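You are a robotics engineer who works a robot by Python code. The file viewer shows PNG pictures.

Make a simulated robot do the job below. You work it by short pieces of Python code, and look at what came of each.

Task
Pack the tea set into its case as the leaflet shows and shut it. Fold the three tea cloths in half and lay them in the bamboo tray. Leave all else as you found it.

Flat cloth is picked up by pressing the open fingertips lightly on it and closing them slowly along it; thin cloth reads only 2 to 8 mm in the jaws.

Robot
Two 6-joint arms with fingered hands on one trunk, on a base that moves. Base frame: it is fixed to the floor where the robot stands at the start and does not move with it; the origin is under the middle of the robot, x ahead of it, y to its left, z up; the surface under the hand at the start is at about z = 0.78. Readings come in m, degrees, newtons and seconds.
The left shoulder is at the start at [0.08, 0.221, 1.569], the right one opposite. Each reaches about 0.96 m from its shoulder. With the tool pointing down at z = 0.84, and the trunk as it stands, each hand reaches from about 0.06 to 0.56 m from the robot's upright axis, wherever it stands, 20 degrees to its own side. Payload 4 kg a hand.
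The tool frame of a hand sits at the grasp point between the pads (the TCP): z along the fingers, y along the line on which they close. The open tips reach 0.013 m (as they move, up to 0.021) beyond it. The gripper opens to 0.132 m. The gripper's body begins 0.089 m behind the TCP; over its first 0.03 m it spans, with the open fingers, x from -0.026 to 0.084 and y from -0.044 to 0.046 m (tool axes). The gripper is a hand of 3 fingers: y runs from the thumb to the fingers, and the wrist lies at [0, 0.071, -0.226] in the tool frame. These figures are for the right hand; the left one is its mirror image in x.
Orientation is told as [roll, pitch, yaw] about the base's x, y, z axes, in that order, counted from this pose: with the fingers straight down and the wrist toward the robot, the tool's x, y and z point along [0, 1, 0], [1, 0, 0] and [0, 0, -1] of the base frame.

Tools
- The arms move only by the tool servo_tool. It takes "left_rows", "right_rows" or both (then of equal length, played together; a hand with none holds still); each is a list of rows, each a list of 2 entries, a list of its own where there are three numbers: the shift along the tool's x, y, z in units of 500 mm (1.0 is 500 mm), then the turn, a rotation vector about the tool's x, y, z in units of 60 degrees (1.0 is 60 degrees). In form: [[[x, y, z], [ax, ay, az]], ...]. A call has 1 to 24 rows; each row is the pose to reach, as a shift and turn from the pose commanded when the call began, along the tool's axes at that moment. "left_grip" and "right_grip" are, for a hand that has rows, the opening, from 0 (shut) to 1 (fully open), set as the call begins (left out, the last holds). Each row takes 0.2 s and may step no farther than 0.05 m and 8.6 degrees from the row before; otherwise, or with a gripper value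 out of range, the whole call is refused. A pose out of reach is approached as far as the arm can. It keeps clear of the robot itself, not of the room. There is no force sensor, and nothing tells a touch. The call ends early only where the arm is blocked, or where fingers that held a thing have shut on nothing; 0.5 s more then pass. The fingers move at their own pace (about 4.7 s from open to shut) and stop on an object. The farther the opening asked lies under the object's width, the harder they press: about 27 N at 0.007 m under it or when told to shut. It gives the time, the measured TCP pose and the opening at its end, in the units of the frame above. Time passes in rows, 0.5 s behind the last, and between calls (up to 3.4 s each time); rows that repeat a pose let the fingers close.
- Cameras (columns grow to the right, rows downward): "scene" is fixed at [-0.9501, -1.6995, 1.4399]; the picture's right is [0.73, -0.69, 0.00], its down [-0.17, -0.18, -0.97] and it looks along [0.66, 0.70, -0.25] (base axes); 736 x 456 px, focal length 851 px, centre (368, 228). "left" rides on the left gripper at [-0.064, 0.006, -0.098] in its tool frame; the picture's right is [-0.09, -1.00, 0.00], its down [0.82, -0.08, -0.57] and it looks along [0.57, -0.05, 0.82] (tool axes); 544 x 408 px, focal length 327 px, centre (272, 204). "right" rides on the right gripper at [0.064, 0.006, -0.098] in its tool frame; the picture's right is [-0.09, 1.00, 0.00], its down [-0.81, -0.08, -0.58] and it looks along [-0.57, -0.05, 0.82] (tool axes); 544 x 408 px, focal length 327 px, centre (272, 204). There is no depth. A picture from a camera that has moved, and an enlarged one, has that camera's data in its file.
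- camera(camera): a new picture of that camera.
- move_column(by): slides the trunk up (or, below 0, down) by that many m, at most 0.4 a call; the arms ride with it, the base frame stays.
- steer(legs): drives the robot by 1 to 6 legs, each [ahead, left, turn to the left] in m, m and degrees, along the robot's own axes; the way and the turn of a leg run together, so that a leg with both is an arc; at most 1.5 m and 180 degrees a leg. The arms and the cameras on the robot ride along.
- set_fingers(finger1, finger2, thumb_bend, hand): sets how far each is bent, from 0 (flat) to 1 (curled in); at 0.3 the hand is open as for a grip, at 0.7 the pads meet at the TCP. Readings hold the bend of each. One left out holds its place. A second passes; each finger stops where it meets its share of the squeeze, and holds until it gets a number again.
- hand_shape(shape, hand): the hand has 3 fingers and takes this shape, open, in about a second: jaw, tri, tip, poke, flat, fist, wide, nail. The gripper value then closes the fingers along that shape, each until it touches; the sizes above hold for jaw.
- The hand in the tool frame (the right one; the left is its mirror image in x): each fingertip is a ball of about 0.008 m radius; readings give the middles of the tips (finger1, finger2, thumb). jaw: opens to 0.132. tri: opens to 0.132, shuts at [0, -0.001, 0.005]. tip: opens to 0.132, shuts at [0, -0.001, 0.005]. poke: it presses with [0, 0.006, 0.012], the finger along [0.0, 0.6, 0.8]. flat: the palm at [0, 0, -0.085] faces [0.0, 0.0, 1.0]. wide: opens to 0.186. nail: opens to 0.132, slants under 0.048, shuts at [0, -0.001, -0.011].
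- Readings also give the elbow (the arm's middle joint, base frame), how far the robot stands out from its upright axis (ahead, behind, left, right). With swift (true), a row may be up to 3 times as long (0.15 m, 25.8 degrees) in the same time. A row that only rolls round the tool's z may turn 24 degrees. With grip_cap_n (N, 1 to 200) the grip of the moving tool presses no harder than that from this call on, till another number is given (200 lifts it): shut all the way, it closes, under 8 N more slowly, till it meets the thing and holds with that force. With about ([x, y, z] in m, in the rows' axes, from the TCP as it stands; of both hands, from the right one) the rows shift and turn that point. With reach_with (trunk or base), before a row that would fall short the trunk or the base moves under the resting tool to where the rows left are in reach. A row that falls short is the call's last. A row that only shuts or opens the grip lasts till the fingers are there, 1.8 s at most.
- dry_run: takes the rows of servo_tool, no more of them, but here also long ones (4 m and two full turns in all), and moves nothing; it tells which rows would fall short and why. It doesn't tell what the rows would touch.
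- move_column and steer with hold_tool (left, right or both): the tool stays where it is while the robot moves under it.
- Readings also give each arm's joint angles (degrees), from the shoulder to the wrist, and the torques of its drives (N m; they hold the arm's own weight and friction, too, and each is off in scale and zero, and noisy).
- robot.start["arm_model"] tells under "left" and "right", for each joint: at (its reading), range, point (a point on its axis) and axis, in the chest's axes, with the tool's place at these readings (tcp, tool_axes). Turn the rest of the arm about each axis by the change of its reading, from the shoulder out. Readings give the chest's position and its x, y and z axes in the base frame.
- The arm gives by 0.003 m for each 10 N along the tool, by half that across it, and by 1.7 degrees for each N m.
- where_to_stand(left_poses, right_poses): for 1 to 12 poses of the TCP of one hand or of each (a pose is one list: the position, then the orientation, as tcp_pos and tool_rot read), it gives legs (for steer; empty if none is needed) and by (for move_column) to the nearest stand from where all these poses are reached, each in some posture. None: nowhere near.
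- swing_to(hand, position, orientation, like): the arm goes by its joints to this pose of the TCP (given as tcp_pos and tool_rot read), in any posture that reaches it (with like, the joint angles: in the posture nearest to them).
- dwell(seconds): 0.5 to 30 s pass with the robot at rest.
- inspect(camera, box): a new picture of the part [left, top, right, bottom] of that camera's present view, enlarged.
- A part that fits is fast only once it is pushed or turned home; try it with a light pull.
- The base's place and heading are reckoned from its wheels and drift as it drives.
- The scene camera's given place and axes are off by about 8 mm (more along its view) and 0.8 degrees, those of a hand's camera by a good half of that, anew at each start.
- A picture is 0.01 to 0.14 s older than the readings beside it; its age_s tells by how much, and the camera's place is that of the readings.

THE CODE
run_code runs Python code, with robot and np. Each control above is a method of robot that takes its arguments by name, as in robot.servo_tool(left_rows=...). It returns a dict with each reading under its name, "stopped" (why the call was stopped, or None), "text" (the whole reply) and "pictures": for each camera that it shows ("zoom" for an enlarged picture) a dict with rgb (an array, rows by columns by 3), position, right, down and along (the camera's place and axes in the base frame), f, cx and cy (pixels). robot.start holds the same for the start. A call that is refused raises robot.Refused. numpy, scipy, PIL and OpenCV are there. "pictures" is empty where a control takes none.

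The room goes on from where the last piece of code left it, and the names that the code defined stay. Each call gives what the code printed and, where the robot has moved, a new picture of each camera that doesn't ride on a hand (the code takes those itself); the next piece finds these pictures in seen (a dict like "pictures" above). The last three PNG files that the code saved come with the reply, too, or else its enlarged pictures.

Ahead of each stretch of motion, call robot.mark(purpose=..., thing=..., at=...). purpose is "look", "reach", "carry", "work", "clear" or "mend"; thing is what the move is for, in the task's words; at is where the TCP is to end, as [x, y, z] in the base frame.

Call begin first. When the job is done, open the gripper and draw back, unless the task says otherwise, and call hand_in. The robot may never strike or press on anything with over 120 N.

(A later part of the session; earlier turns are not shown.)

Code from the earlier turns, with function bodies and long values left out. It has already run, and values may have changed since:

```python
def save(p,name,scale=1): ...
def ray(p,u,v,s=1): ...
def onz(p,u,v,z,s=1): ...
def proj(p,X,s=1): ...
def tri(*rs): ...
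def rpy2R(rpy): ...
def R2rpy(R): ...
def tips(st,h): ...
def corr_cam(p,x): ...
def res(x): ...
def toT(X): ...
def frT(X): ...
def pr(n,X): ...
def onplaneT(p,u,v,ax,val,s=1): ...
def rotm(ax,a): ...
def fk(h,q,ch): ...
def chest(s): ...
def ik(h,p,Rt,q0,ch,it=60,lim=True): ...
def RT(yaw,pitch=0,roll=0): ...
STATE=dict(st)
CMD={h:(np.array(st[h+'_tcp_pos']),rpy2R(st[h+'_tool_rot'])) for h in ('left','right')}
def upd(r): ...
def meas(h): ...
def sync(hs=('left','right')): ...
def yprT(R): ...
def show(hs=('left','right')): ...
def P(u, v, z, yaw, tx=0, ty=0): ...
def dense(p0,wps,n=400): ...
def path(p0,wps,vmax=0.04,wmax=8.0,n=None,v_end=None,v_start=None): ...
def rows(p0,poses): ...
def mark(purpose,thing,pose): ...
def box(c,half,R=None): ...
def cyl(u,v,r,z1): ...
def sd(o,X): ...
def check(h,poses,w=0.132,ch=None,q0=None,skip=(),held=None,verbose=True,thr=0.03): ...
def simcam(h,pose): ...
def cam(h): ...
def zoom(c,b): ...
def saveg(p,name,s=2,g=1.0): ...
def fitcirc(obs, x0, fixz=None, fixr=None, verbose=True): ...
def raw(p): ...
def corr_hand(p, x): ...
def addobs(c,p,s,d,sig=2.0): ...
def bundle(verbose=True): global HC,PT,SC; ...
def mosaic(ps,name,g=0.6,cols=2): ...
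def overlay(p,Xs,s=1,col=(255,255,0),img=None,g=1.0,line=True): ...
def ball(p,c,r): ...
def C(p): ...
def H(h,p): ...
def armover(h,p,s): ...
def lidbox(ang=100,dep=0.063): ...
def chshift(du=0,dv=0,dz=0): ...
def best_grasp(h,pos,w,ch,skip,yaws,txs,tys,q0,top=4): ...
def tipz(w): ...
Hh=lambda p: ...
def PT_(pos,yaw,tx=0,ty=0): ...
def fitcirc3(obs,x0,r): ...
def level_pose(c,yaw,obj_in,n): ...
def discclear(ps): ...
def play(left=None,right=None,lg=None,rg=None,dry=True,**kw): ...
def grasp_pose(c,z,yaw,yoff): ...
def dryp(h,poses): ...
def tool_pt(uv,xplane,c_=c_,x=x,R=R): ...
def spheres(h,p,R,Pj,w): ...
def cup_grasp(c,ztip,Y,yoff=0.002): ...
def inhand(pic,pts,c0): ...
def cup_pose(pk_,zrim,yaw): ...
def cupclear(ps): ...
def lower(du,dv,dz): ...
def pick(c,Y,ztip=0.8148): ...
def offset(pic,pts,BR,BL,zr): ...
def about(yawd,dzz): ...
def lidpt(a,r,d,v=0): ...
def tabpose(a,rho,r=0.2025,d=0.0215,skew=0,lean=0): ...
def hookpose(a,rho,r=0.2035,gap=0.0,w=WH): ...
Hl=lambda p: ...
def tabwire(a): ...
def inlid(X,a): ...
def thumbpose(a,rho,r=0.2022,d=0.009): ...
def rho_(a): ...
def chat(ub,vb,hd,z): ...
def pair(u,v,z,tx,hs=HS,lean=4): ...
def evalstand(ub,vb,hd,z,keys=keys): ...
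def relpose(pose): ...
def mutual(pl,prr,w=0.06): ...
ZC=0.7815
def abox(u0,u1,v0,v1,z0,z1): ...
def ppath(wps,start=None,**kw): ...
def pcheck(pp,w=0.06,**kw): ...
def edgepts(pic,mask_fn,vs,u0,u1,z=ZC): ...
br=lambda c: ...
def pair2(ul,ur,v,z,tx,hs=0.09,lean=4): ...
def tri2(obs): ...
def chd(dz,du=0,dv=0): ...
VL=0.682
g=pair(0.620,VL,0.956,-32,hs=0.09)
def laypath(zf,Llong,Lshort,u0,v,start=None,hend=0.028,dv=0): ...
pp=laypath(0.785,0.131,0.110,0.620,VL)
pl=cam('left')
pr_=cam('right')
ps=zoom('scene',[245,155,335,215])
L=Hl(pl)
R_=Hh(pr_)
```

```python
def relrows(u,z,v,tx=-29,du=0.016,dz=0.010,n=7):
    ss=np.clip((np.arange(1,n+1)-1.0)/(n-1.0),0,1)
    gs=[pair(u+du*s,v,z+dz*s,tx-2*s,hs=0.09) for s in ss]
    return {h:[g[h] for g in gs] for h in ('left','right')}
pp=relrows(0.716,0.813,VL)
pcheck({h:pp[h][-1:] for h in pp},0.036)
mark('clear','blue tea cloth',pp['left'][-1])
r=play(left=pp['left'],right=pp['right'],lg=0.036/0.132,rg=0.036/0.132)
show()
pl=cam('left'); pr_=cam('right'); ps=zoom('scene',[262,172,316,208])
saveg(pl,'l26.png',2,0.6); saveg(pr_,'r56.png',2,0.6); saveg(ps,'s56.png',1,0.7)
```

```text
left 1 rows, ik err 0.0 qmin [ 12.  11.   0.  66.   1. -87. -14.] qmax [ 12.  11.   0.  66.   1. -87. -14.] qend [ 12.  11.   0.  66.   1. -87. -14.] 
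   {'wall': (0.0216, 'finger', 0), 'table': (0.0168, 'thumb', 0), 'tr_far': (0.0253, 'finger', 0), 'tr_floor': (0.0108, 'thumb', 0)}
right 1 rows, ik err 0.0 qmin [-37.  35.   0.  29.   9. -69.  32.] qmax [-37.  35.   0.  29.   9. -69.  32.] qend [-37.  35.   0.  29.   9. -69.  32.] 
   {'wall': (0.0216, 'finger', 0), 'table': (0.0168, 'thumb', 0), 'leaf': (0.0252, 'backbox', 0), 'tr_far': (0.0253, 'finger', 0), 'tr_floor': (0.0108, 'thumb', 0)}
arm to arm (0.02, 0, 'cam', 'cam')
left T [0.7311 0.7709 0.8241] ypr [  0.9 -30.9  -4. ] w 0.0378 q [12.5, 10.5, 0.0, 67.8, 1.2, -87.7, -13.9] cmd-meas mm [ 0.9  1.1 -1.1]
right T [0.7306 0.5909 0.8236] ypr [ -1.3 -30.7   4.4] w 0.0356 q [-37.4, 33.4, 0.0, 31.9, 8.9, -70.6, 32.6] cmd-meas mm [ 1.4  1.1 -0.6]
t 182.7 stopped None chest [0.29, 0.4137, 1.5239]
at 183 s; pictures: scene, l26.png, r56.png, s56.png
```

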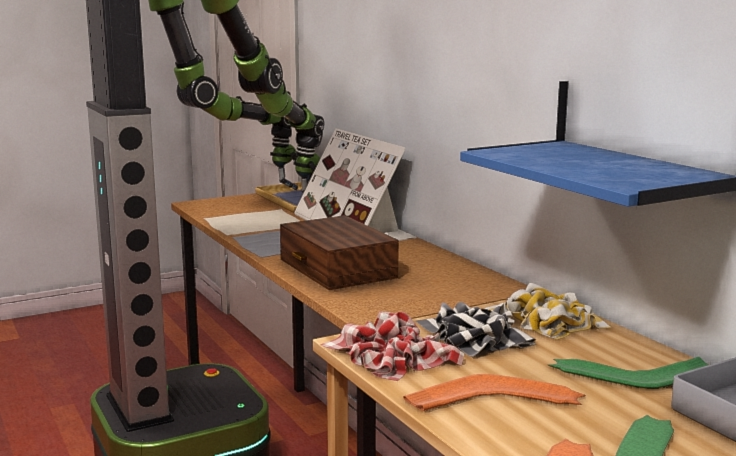

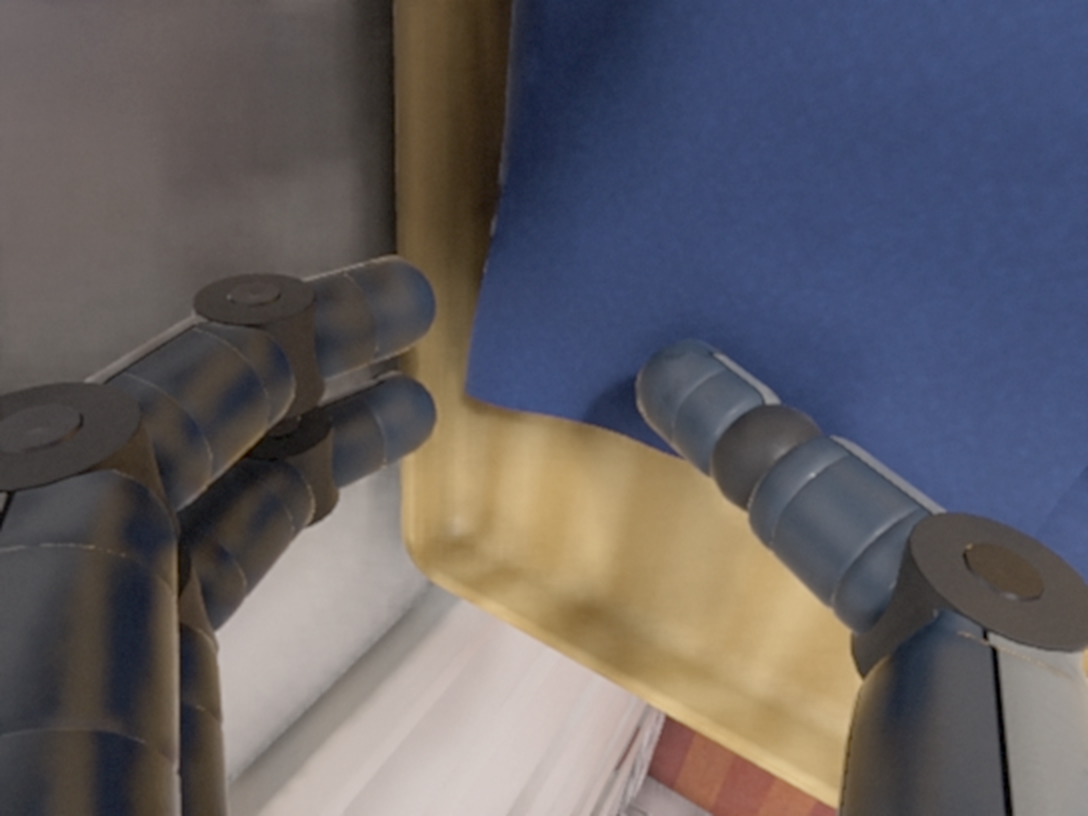

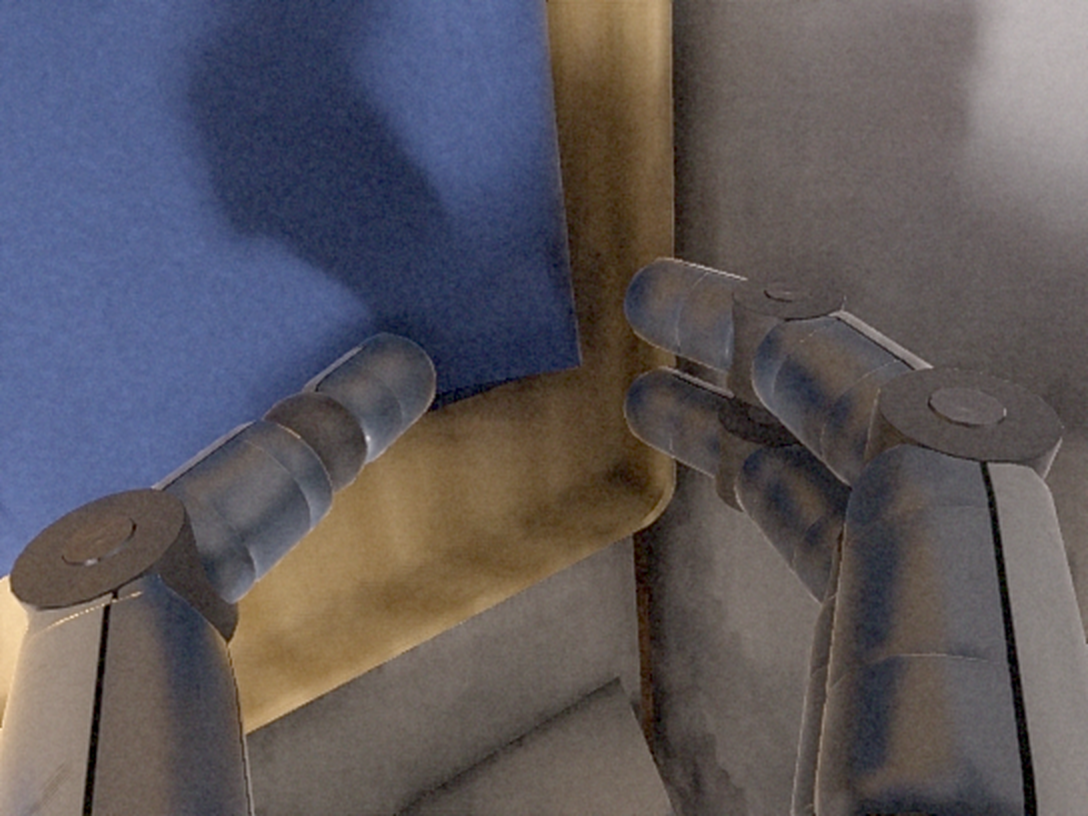

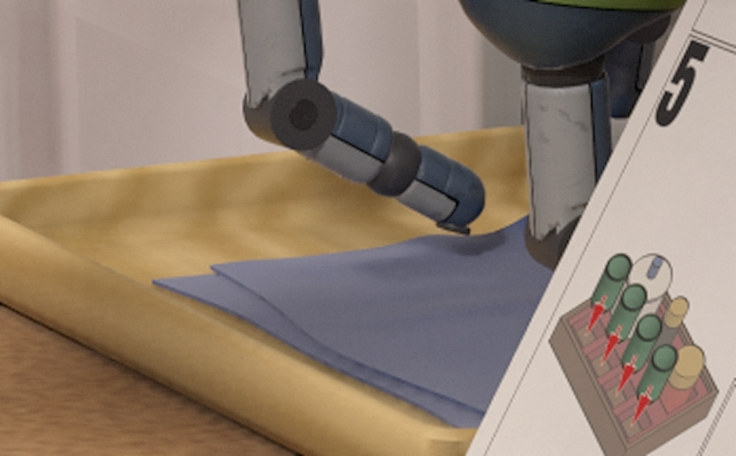

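```python
L=Hl(pl); R_=Hh(pr_)
for z in (0.79,0.795,0.80): print(z,'fold L',toT(onz(L,466,396,z,2)),'fold R',toT(onz(R_,580,367,z,2)))
vc=0.490; ul,ur=0.4466+0.008,0.441+0.009
g=pair2(ul,ur,vc,0.7935,0)
pp=ppath([pair(0.718,VL,0.848,-31,hs=0.09),pair(0.64,0.672,0.885,-28,hs=0.09),pair(0.52,0.585,0.885,-19,hs=0.09),pair2(ul+0.006,ur+0.006,vc+0.012,0.835,-5),pair2(ul,ur,vc,0.806,0),g],vmax=0.04,v_start=0.008,v_end=0.003)
pcheck(pp,0.058)
print(np.round([toT(p[0]) for p in pp['right']],3))
print(robot.dry_run(left_rows=rows(CMD['left'],pp['left']),right_rows=rows(CMD['right'],pp['right']))['text'])
```

```text
0.79 fold L [0.7694 0.8017 0.79  ] fold R [0.7612 0.5702 0.79  ]
0.795 fold L [0.7659 0.7981 0.795 ] fold R [0.7582 0.5732 0.795 ]
0.8 fold L [0.7624 0.7944 0.8   ] fold R [0.7552 0.5763 0.8   ]
left 15 rows, ik err 0.0002 qmin [ -20.  -18.    0.   70.    0. -115.  -15.] qmax [ 14.  10.   0. 108.  17. -90.  20.] qend [ -20.  -10.    0.   84.   17. -111.   19.] 
   {'wall': (0.019, 'finger', 0), 'table': (0.0, 'thumb', 14), 'tr_floor': (0.0162, 'thumb', 0)}
right 15 rows, ik err 0.0001 qmin [ -43.  -12.    0.   38.    9. -111.   25.] qmax [-26.  31.   0.  99.  20. -74.  42.] qend [ -26.   -8.    0.   83.   20. -109.   25.] 
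   {'wall': (0.019, 'finger', 0), 'table': (0.0, 'thumb', 14), 'leaf': (0.0262, 'backbox', 0), 'tr_floor': (0.0163, 'thumb', 0)}
arm to arm (0.02, 0, 'cam', 'cam')
[[0.727 0.592 0.834]
 [0.715 0.592 0.851]
 [0.691 0.59  0.868]
 [0.657 0.585 0.883]
 [0.62  0.575 0.885]
 [0.588 0.556 0.885]
 [0.559 0.532 0.885]
 [0.531 0.506 0.885]
 [0.505 0.479 0.882]
 [0.483 0.451 0.87 ]
 [0.465 0.427 0.851]
 [0.455 0.41  0.832]
 [0.45  0.401 0.814]
 [0.45  0.4   0.8  ]
 [0.45  0.4   0.794]]
every row is in reach
left fingertips at the last pose, as now bent (base frame): [[0.61, 0.424, 0.79], [0.616, 0.447, 0.788], [0.562, 0.449, 0.79]]
right fingertips at the last pose, as now bent (base frame): [[0.565, 0.275, 0.79], [0.559, 0.252, 0.788], [0.51, 0.277, 0.789]]
at 183 s; pictures: scene
```

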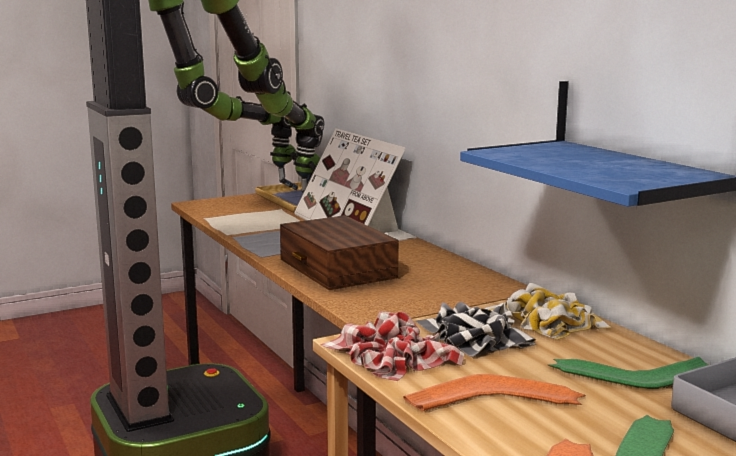

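```python
pp=ppath([pair(0.718,VL,0.848,-31,hs=0.09),pair(0.64,0.672,0.882,-29,hs=0.09),pair(0.52,0.585,0.880,-23,hs=0.09),pair2(ul+0.006,ur+0.006,vc+0.012,0.833,-8),pair2(ul,ur,vc,0.806,-1),g],vmax=0.04,v_start=0.008,v_end=0.002)
pcheck(pp,0.058)
mark('reach','cream tea cloth',g['left'])
r=play(left=pp['left'],right=pp['right'],lg=0.058/0.132,rg=0.058/0.132)
show()
for h in ('left','right'): print(h,toT(tips(STATE,h)),STATE[h+'_bend'],STATE[h+'_joint torques'])
pl=cam('left'); pr_=cam('right'); ps=zoom('scene',[195,170,315,245])
saveg(pl,'l27.png',2,0.9); saveg(pr_,'r57.png',2,0.9); saveg(ps,'s57.png',1,0.8)
```

```text
left 15 rows, ik err 0.0002 qmin [ -20.  -21.    0.   70.    1. -112.  -15.] qmax [ 14.  10.   0. 109.  17. -90.  21.] qend [ -20.  -10.    0.   84.   17. -111.   19.] 
   {'wall': (0.0189, 'finger', 0), 'table': (0.0, 'thumb', 14), 'tr_floor': (0.0162, 'thumb', 0)}
right 15 rows, ik err 0.0001 qmin [ -44.  -13.    0.   38.    9. -110.   25.] qmax [-26.  31.   0. 100.  20. -74.  43.] qend [ -26.   -8.    0.   83.   20. -109.   25.] 
   {'wall': (0.019, 'finger', 0), 'table': (0.0, 'thumb', 14), 'leaf': (0.0262, 'backbox', 0), 'tr_floor': (0.0163, 'thumb', 0)}
arm to arm (0.02, 0, 'cam', 'cam')
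left T [0.4532 0.5784 0.7952] ypr [ 0.2 -0.2 -3.9] w 0.0583 q [-19.9, -10.4, 0.0, 84.9, 16.8, -111.0, 19.7] cmd-meas mm [ 1.4  1.6 -1.7]
right T [0.4484 0.3984 0.7958] ypr [-0.  -0.4  4. ] w 0.0576 q [-26.3, -9.1, 0.0, 83.9, 20.3, -109.2, 25.3] cmd-meas mm [ 1.6  1.6 -2.3]
t 186.2 stopped None chest [0.2871, 0.4127, 1.524]
left [[0.4896 0.5663 0.7906]
 [0.4907 0.5904 0.7886]
 [0.4145 0.5775 0.7913]] [0.53, 0.52, 0.52] [2.21, 4.68, -0.72, 6.49, 0.23, -0.36, 0.14]
right [[0.4856 0.4106 0.7913]
 [0.4852 0.3868 0.79  ]
 [0.4106 0.3985 0.7911]] [0.52, 0.53, 0.53] [0.8, 4.88, -0.28, 4.7, 0.3, -0.22, -0.24]
at 186 s; pictures: scene, l27.png, r57.png, s57.png
```

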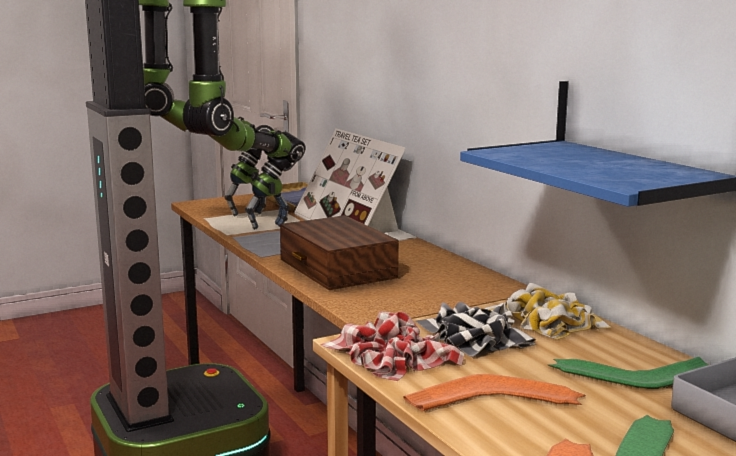

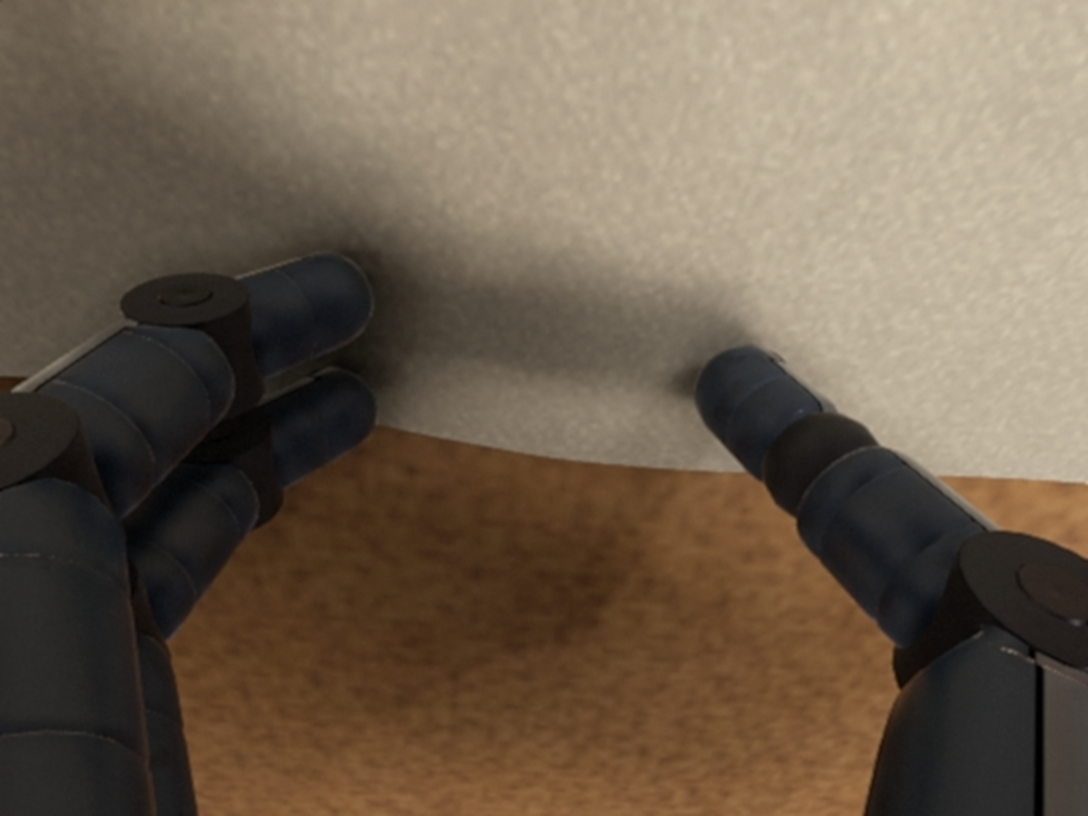

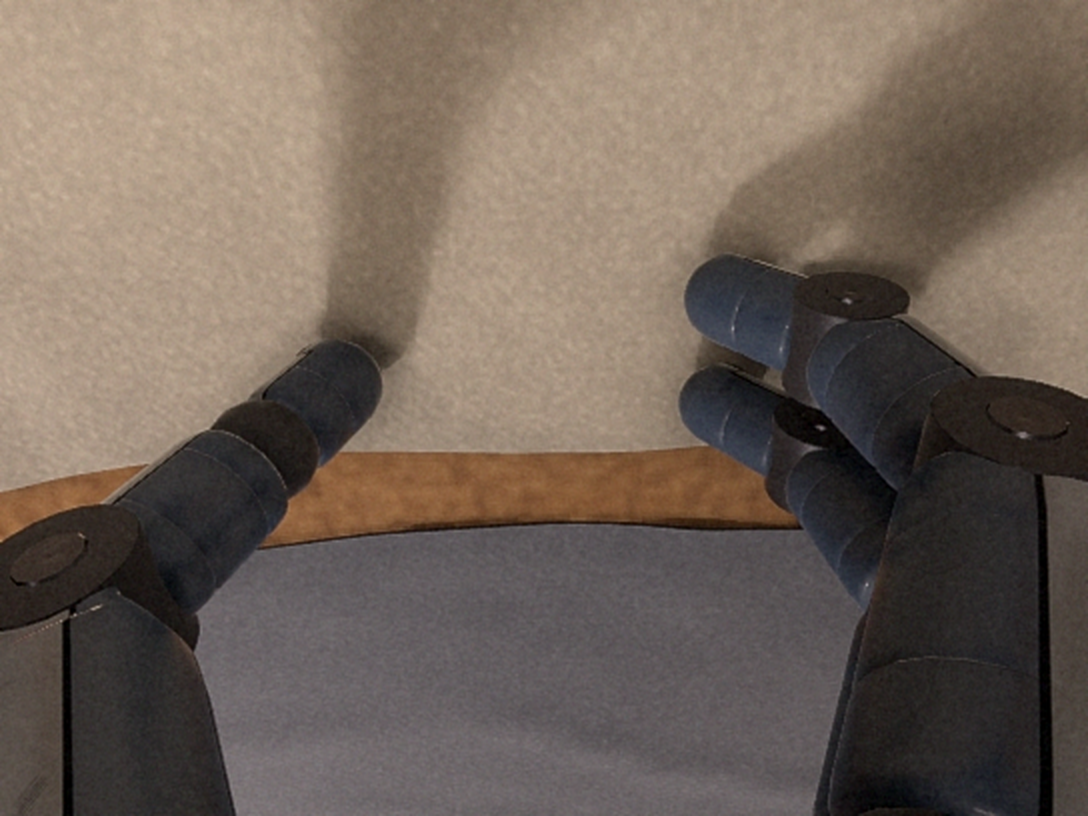

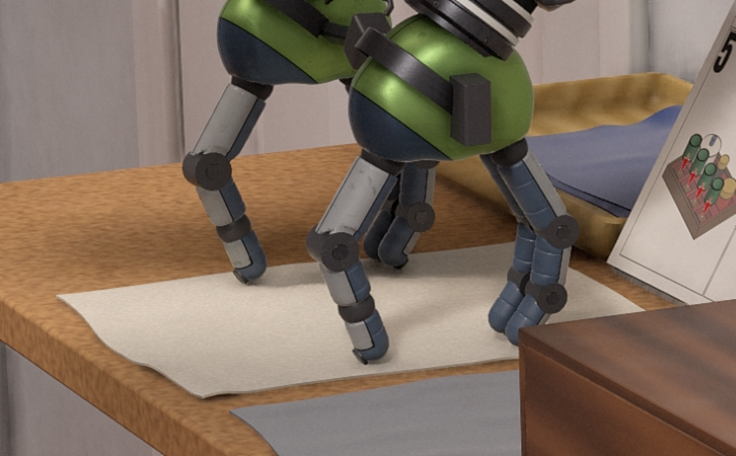

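```python
R0_=Hh(pr_)
print('grey left edge',[toT(onz(R0_,a,b,ZC,2))[:2] for a,b in [(270,548),(450,528),(560,524),(700,530)]])
mark('work','cream tea cloth',g['left'])
r=play(left=[g['left']]*4,right=[g['right']]*4,lg=0,rg=0,grip_cap_n=27,dry=False)
show()
for h in ('left','right'): print(h,toT(tips(STATE,h)),STATE[h+'_bend'],STATE[h+'_joint torques'])
pl=cam('left'); pr_=cam('right'); ps=zoom('scene',[195,170,315,245])
saveg(pl,'l28.png',2,0.9); saveg(pr_,'r58.png',2,0.9); saveg(ps,'s58.png',1,0.8)
```

```text
grey left edge [array([0.3789, 0.3516]), array([0.4238, 0.3535]), array([0.4503, 0.3521]), array([0.4838, 0.3468])]
left T [0.4537 0.5782 0.7949] ypr [ 0.2 -0.1 -3.9] w 0.0025 q [-19.8, -10.2, 0.0, 84.8, 16.9, -111.0, 19.7] cmd-meas mm [ 0.9  1.8 -1.4]
right T [0.4481 0.3985 0.7956] ypr [-0.  -0.1  4.3] w 0.0029 q [-26.0, -9.0, 0.0, 83.7, 20.5, -109.4, 25.0] cmd-meas mm [ 1.9  1.5 -2.1]
t 190.1 stopped None chest [0.2872, 0.4129, 1.5239]
left [[0.4511 0.566  0.7909]
 [0.4641 0.5906 0.7941]
 [0.454  0.5785 0.7953]] [0.74, 0.71, 0.78] [1.98, 4.47, -0.61, 6.99, -0.06, -0.5, 0.35]
right [[0.4515 0.4111 0.7907]
 [0.4607 0.3861 0.7938]
 [0.4459 0.3988 0.7946]] [0.71, 0.69, 0.74] [1.58, 4.38, -0.31, 5.35, -0.18, -0.21, 0.03]
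at 190 s; pictures: scene, l28.png, r58.png, s58.png
```

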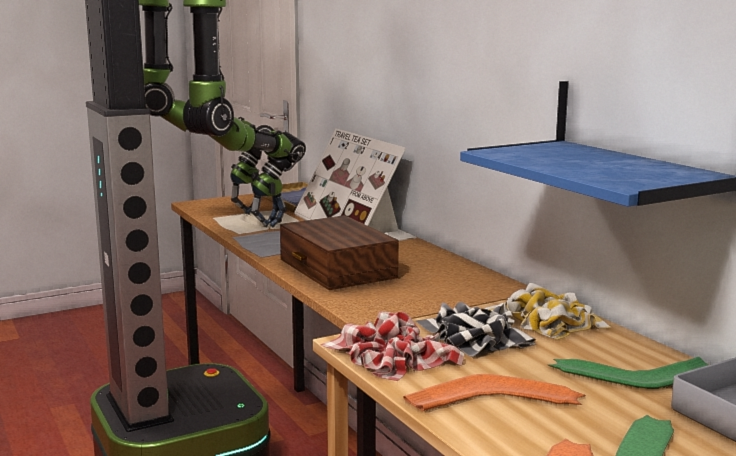

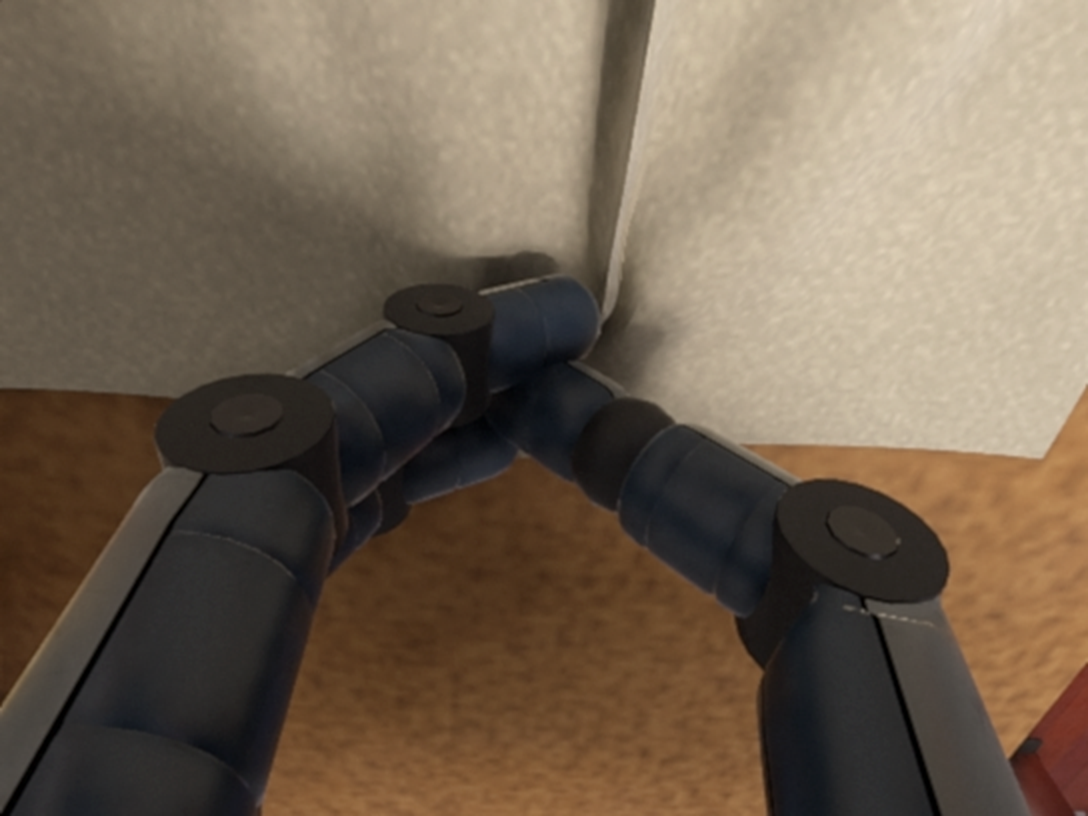

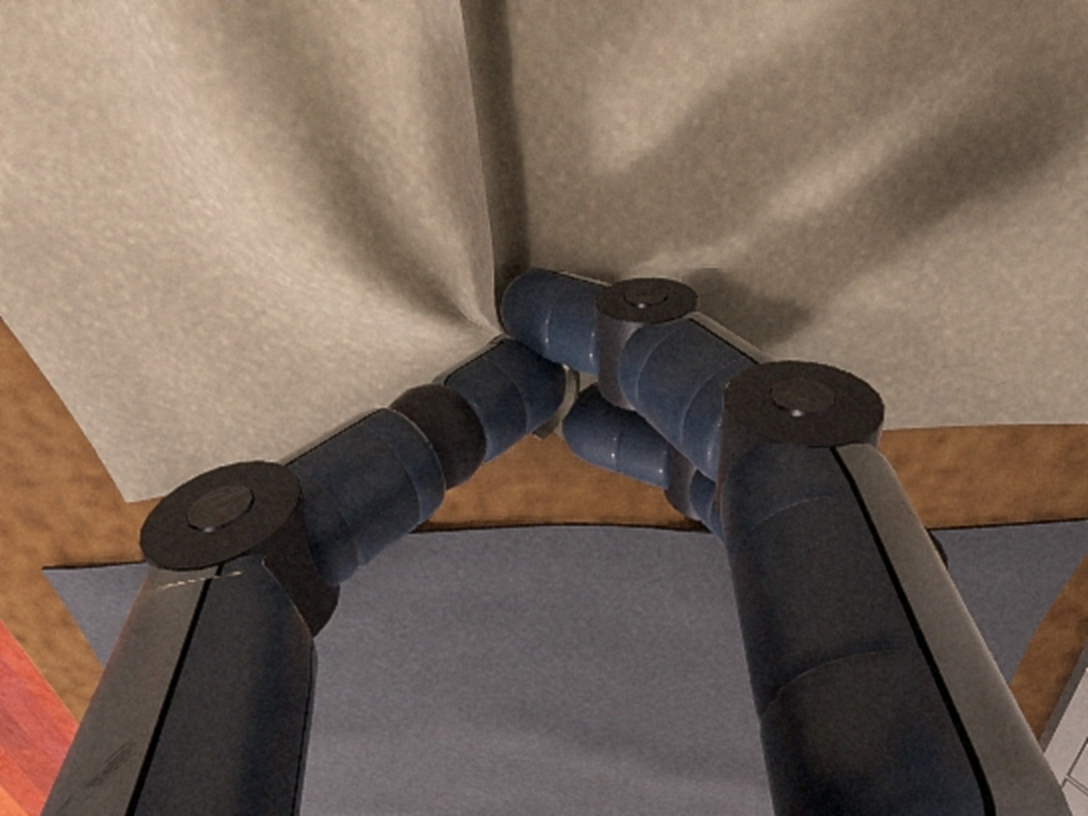

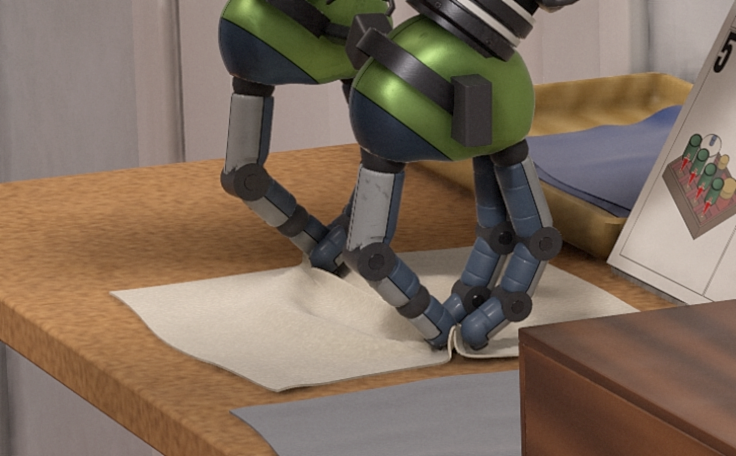

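```python
L=Hl(pl); R_=Hh(pr_)
print('NL',toT(onz(L,1044,457,ZC,2)),'NR',toT(onz(R_,125,502,ZC,2)),'FL',toT(onz(ps,533,246,ZC,1)))
saveg(zoom('left',[215,110,355,250]),'a.png',2,0.55); saveg(zoom('scene',[236,200,266,221]),'b.png',1,0.7); saveg(zoom('right',[215,110,355,250]),'c.png',2,0.6)
print(STATE['left_fingertips'],STATE['right_fingertips'])
```

```text
NL [0.3442 0.5913 0.7815] NR [0.3494 0.3689 0.7815] FL [0.5722 0.5713 0.7815]
[[-0.0119, -0.0026, 0.0048], [0.0124, 0.0105, 0.0], [0.0003, 0.0003, -0.0004]] [[0.0122, 0.0034, 0.0058], [-0.0125, 0.0126, 0.0009], [0.0003, -0.0022, 0.001]]
at 190 s; pictures: a.png, b.png, c.png
```

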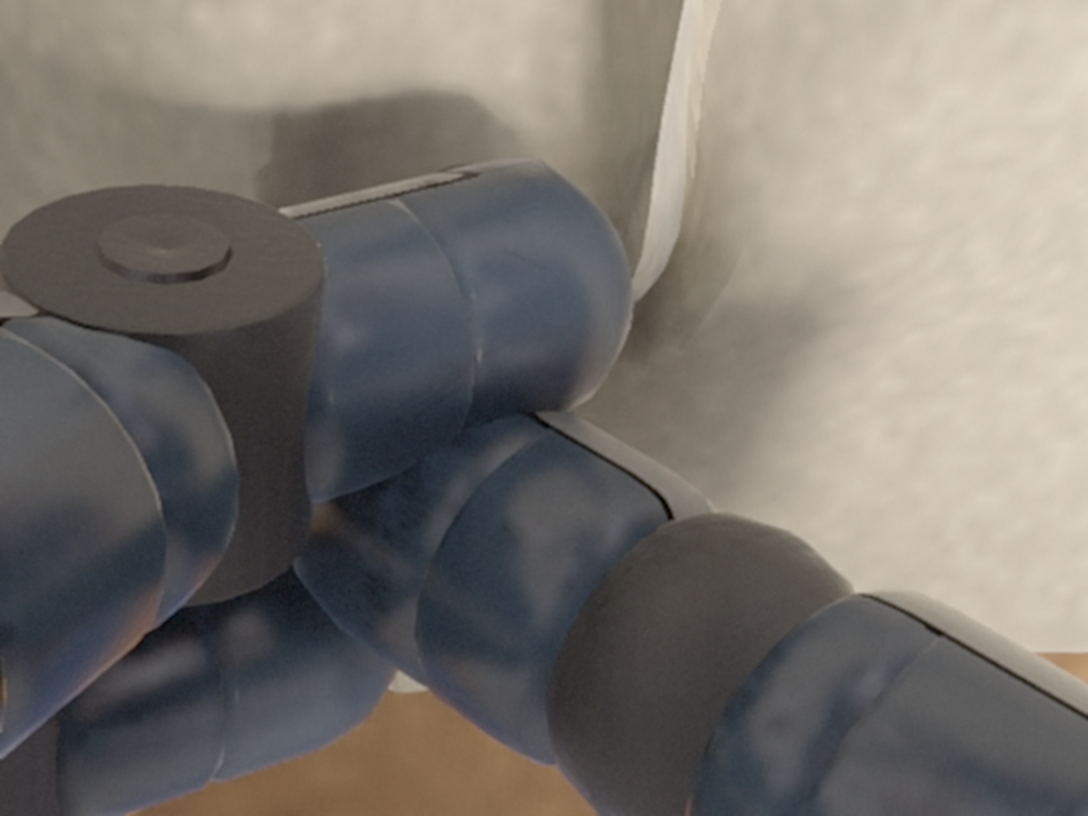

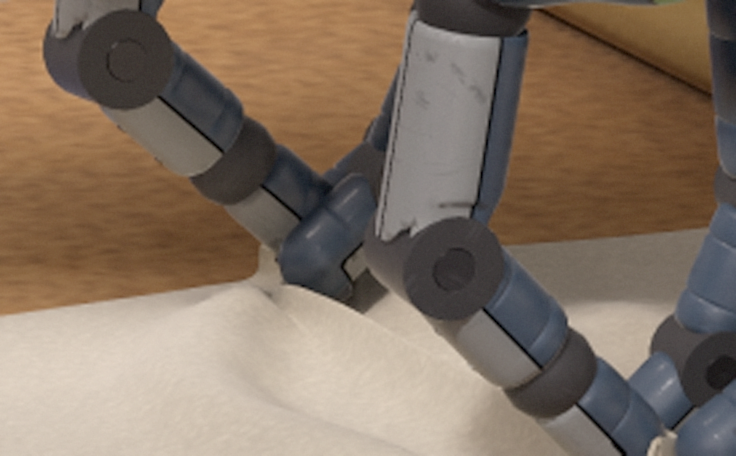

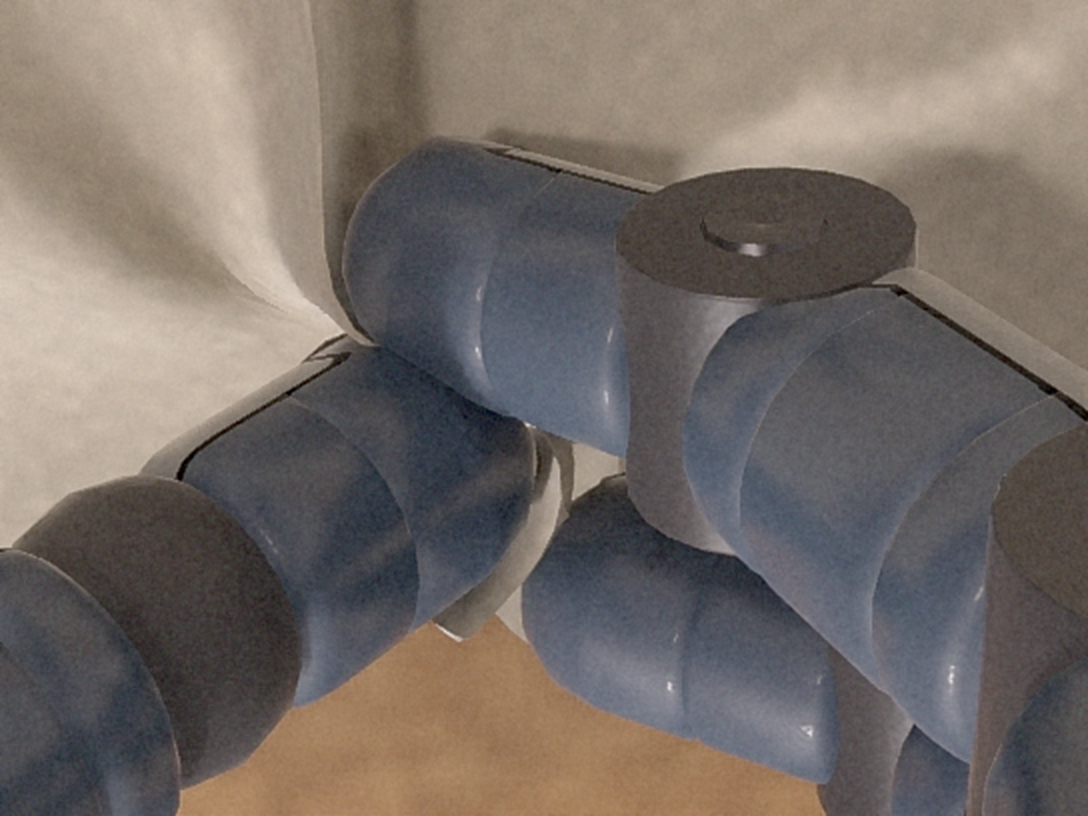

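```python
pp=ppath([pair2(ul+0.001,ur+0.001,vc,0.825,-6)],vmax=0.012,v_start=0.005,v_end=0.008)
pcheck(pp,0.005)
mark('carry','cream tea cloth',pair(0.70,VL,0.82,-29,hs=0.09)['left'])
r=play(left=pp['left'],right=pp['right'])
show()
pl=cam('left'); pr_=cam('right'); ps=zoom('scene',[205,175,305,240])
saveg(pl,'l29.png',2,0.8); saveg(pr_,'r59.png',2,0.8); saveg(ps,'s59.png',1,0.8)
```

```text
left 3 rows, ik err 0.0002 qmin [ -21.  -15.    0.   87.   16. -111.   20.] qmax [ -20.  -11.    0.   95.   16. -111.   22.] qend [ -21.  -15.    0.   95.   16. -111.   22.] 
   {'table': (0.0089, 'thumb', 0)}
right 3 rows, ik err 0.0002 qmin [ -28.  -13.    0.   86.   19. -109.   26.] qmax [ -26.  -10.    0.   93.   20. -109.   28.] qend [ -28.  -13.    0.   93.   19. -109.   28.] 
   {'table': (0.0089, 'thumb', 0)}
arm to arm (0.02, 0, 'cam', 'cam')
left T [0.4548 0.5791 0.8247] ypr [ 0.2 -6.  -3.7] w 0.0054 q [-21.4, -15.2, 0.0, 95.4, 15.8, -110.5, 21.9] cmd-meas mm [0.8 0.9 0.3]
right T [0.449  0.3994 0.8253] ypr [-0.  -6.   4.2] w 0.0018 q [-28.3, -13.7, 0.0, 94.2, 19.3, -108.9, 28.0] cmd-meas mm [ 2.   0.6 -0.3]
t 192.4 stopped None chest [0.2873, 0.4128, 1.5239]
at 192 s; pictures: scene, l29.png, r59.png, s59.png
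```

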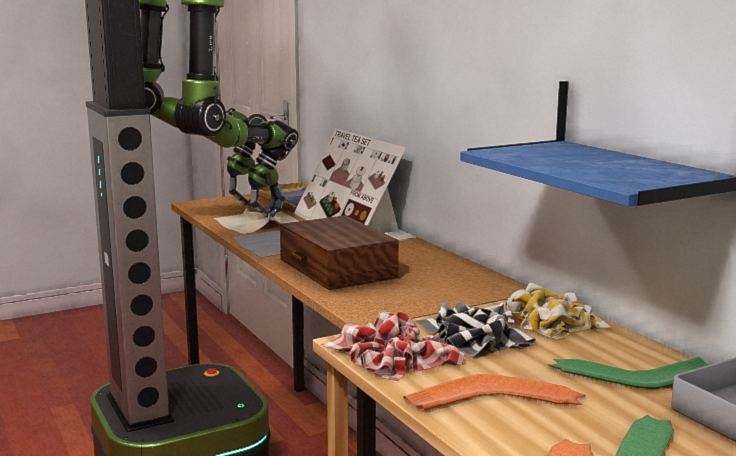

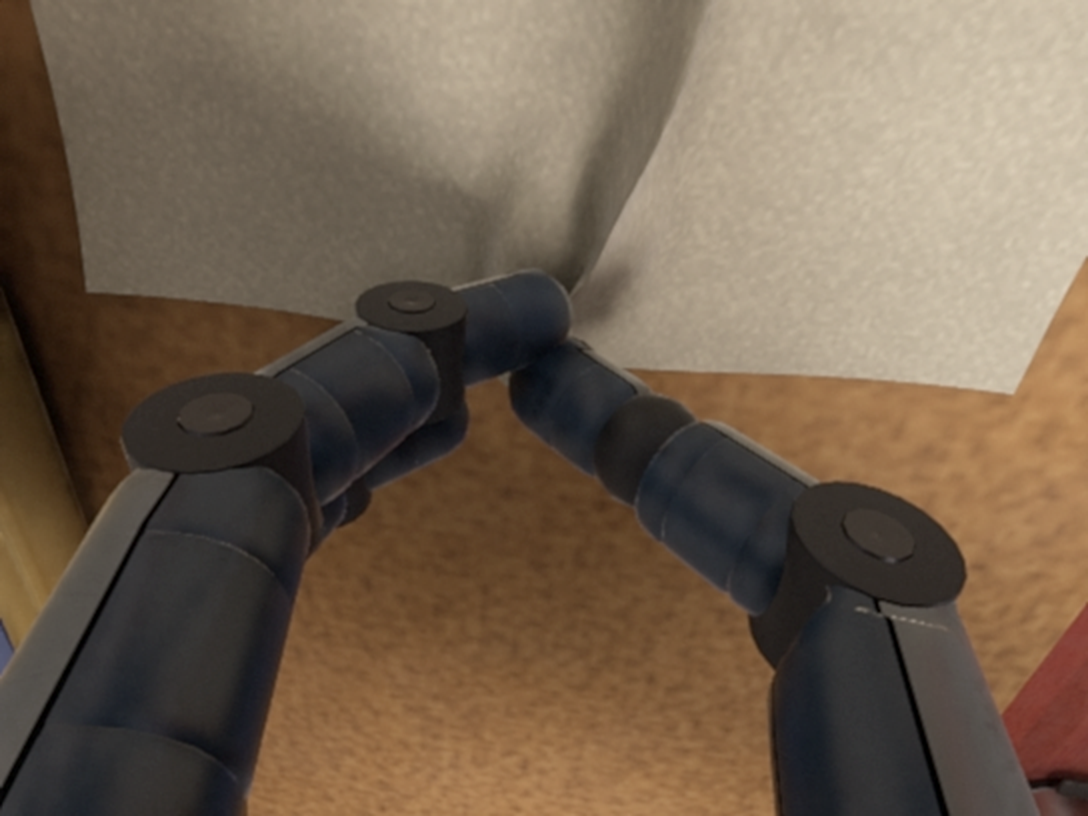

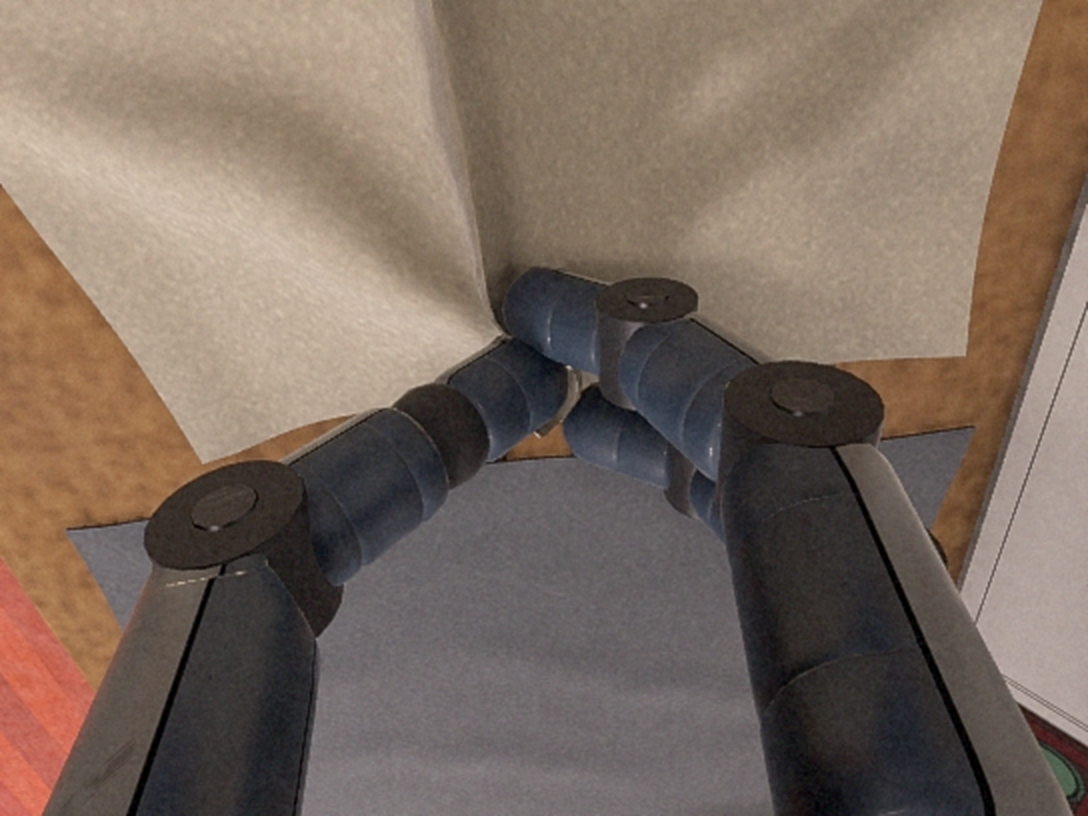

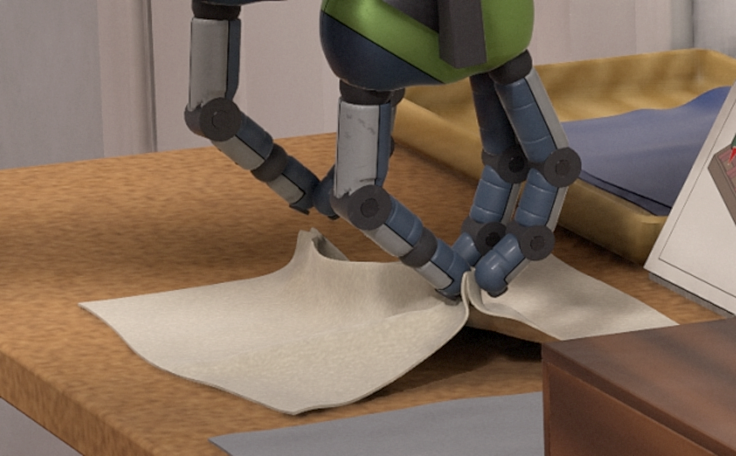

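```python
show()
L=Hl(pl); R_=Hh(pr_)
print('NL',toT(onz(L,1013,393,ZC,2)),toT(onz(ps,79,304,ZC,1)),'FL',toT(onz(L,87,292,ZC,2)))
print('NR',tri2([(R_,202,463,2),(ps,292,413,1)]),'FR',toT(onz(R_,966,356,ZC,2)))
print('grey FL',toT(onz(R_,975,427,ZC,2)),'grey NL',toT(onz(R_,66,529,ZC,2)))
a=zoom('scene',[236,198,272,222]); b=zoom('left',[200,60,400,210])
saveg(a,'a.png',1,1.0); saveg(b,'b.png',2,0.9)
for v in (0.56,0.57,0.58,0.59):
    o,d=ray(ps,307,231,1); oT,dT=toT(o),toT(d); print(v,oT+dT*(v-oT[1])/dT[1])
print(STATE['left_fingertips'])
```

```text
left T [0.4548 0.5791 0.8247] ypr [ 0.2 -6.  -3.7] w 0.0054 q [-21.4, -15.2, 0.0, 95.4, 15.8, -110.5, 21.9] cmd-meas mm [0.8 0.9 0.3]
right T [0.449  0.3994 0.8253] ypr [-0.  -6.   4.2] w 0.0018 q [-28.3, -13.7, 0.0, 94.2, 19.3, -108.9, 28.0] cmd-meas mm [ 2.   0.6 -0.3]
t 192.4 stopped None chest [0.2873, 0.4128, 1.5239]
NL [0.347  0.5869 0.7815] [0.3442 0.5766 0.7815] FL [0.5712 0.5924 0.7815]
NR (array([0.362 , 0.3648, 0.7807]), [0.0009, 0.0009]) FR [0.5703 0.3668 0.7815]
grey FL [0.5791 0.3421 0.7815] grey NL [0.3197 0.3505 0.7815]
0.56 [0.4459 0.56   0.8067]
0.57 [0.4497 0.57   0.8042]
0.58 [0.4535 0.58   0.8016]
0.59 [0.4572 0.59   0.799 ]
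[[-0.0122, 0.004, 0.0058], [0.0115, 0.02, 0.0052], [0.0002, -0.005, 0.0017]]
at 192 s; pictures: a.png, b.png
```

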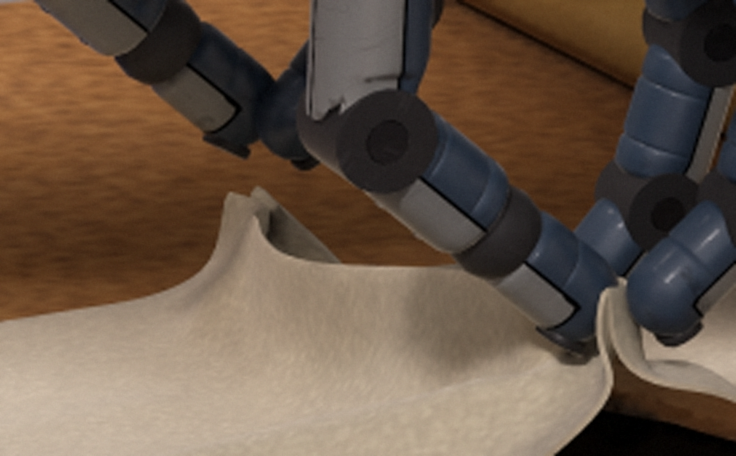

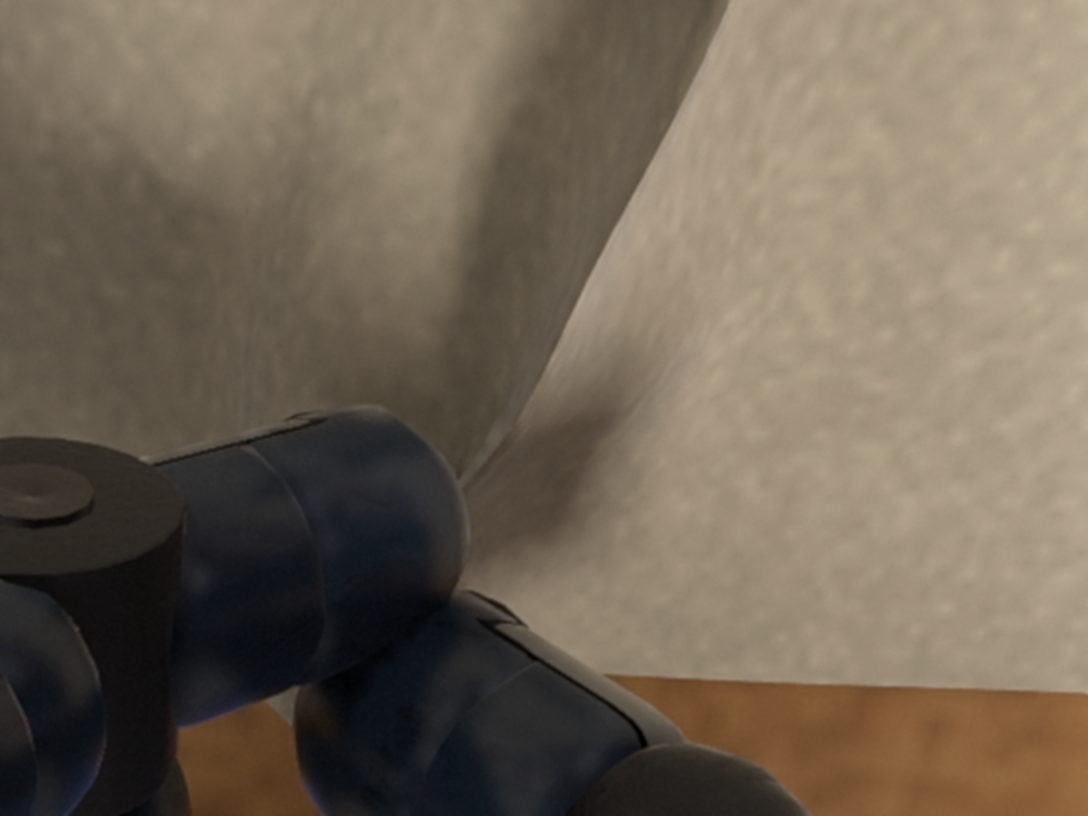

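```python
gl=P(0.460,0.578,0.7932,0,0,-4)
pl_=path(CMD['left'],[P(0.459,0.579,0.818,0,-3.5,-4),gl],vmax=0.006,v_start=0.001,v_end=0.003,n=7)
print(np.round([toT(p[0]) for p in pl_],4))
check('left',pl_,0.032); mutual(pl_,[CMD['right']]*len(pl_),0.032)
mark('mend','cream tea cloth',gl)
r=play(left=pl_,lg=0.034/0.132)
show(['left']); print(toT(tips(STATE,'left')),STATE['left_bend'])
pl=cam('left'); ps=zoom('scene',[228,196,282,232])
saveg(pl,'l30.png',2,0.9); saveg(ps,'s60.png',1,0.9)
```

```text
[[0.4576 0.5795 0.8219]
 [0.4591 0.5789 0.8173]
 [0.4595 0.5786 0.8124]
 [0.4597 0.5783 0.8075]
 [0.4599 0.5781 0.8025]
 [0.46   0.578  0.7976]
 [0.46   0.578  0.7932]]
left 7 rows, ik err 0.0001 qmin [ -21.  -14.    0.   83.   16. -112.   19.] qmax [ -20.   -9.    0.   93.   17. -111.   21.] qend [ -20.   -9.    0.   83.   17. -111.   19.] 
   {'table': (-0.0003, 'thumb', 6)}
arm to arm (0.02, 0, 'cam', 'cam')
left T [0.4598 0.5769 0.795 ] ypr [ 0.2 -0.5 -4. ] w 0.0353 q [-19.7, -9.6, 0.0, 84.3, 16.7, -110.7, 19.5] cmd-meas mm [ 0.2  1.1 -1.8]
t 194.3 stopped None chest [0.287, 0.4127, 1.524]
[[0.4854 0.5647 0.7909]
 [0.4837 0.5889 0.7893]
 [0.434  0.577  0.791 ]] [0.59, 0.6, 0.59]
at 194 s; pictures: scene, l30.png, s60.png
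```

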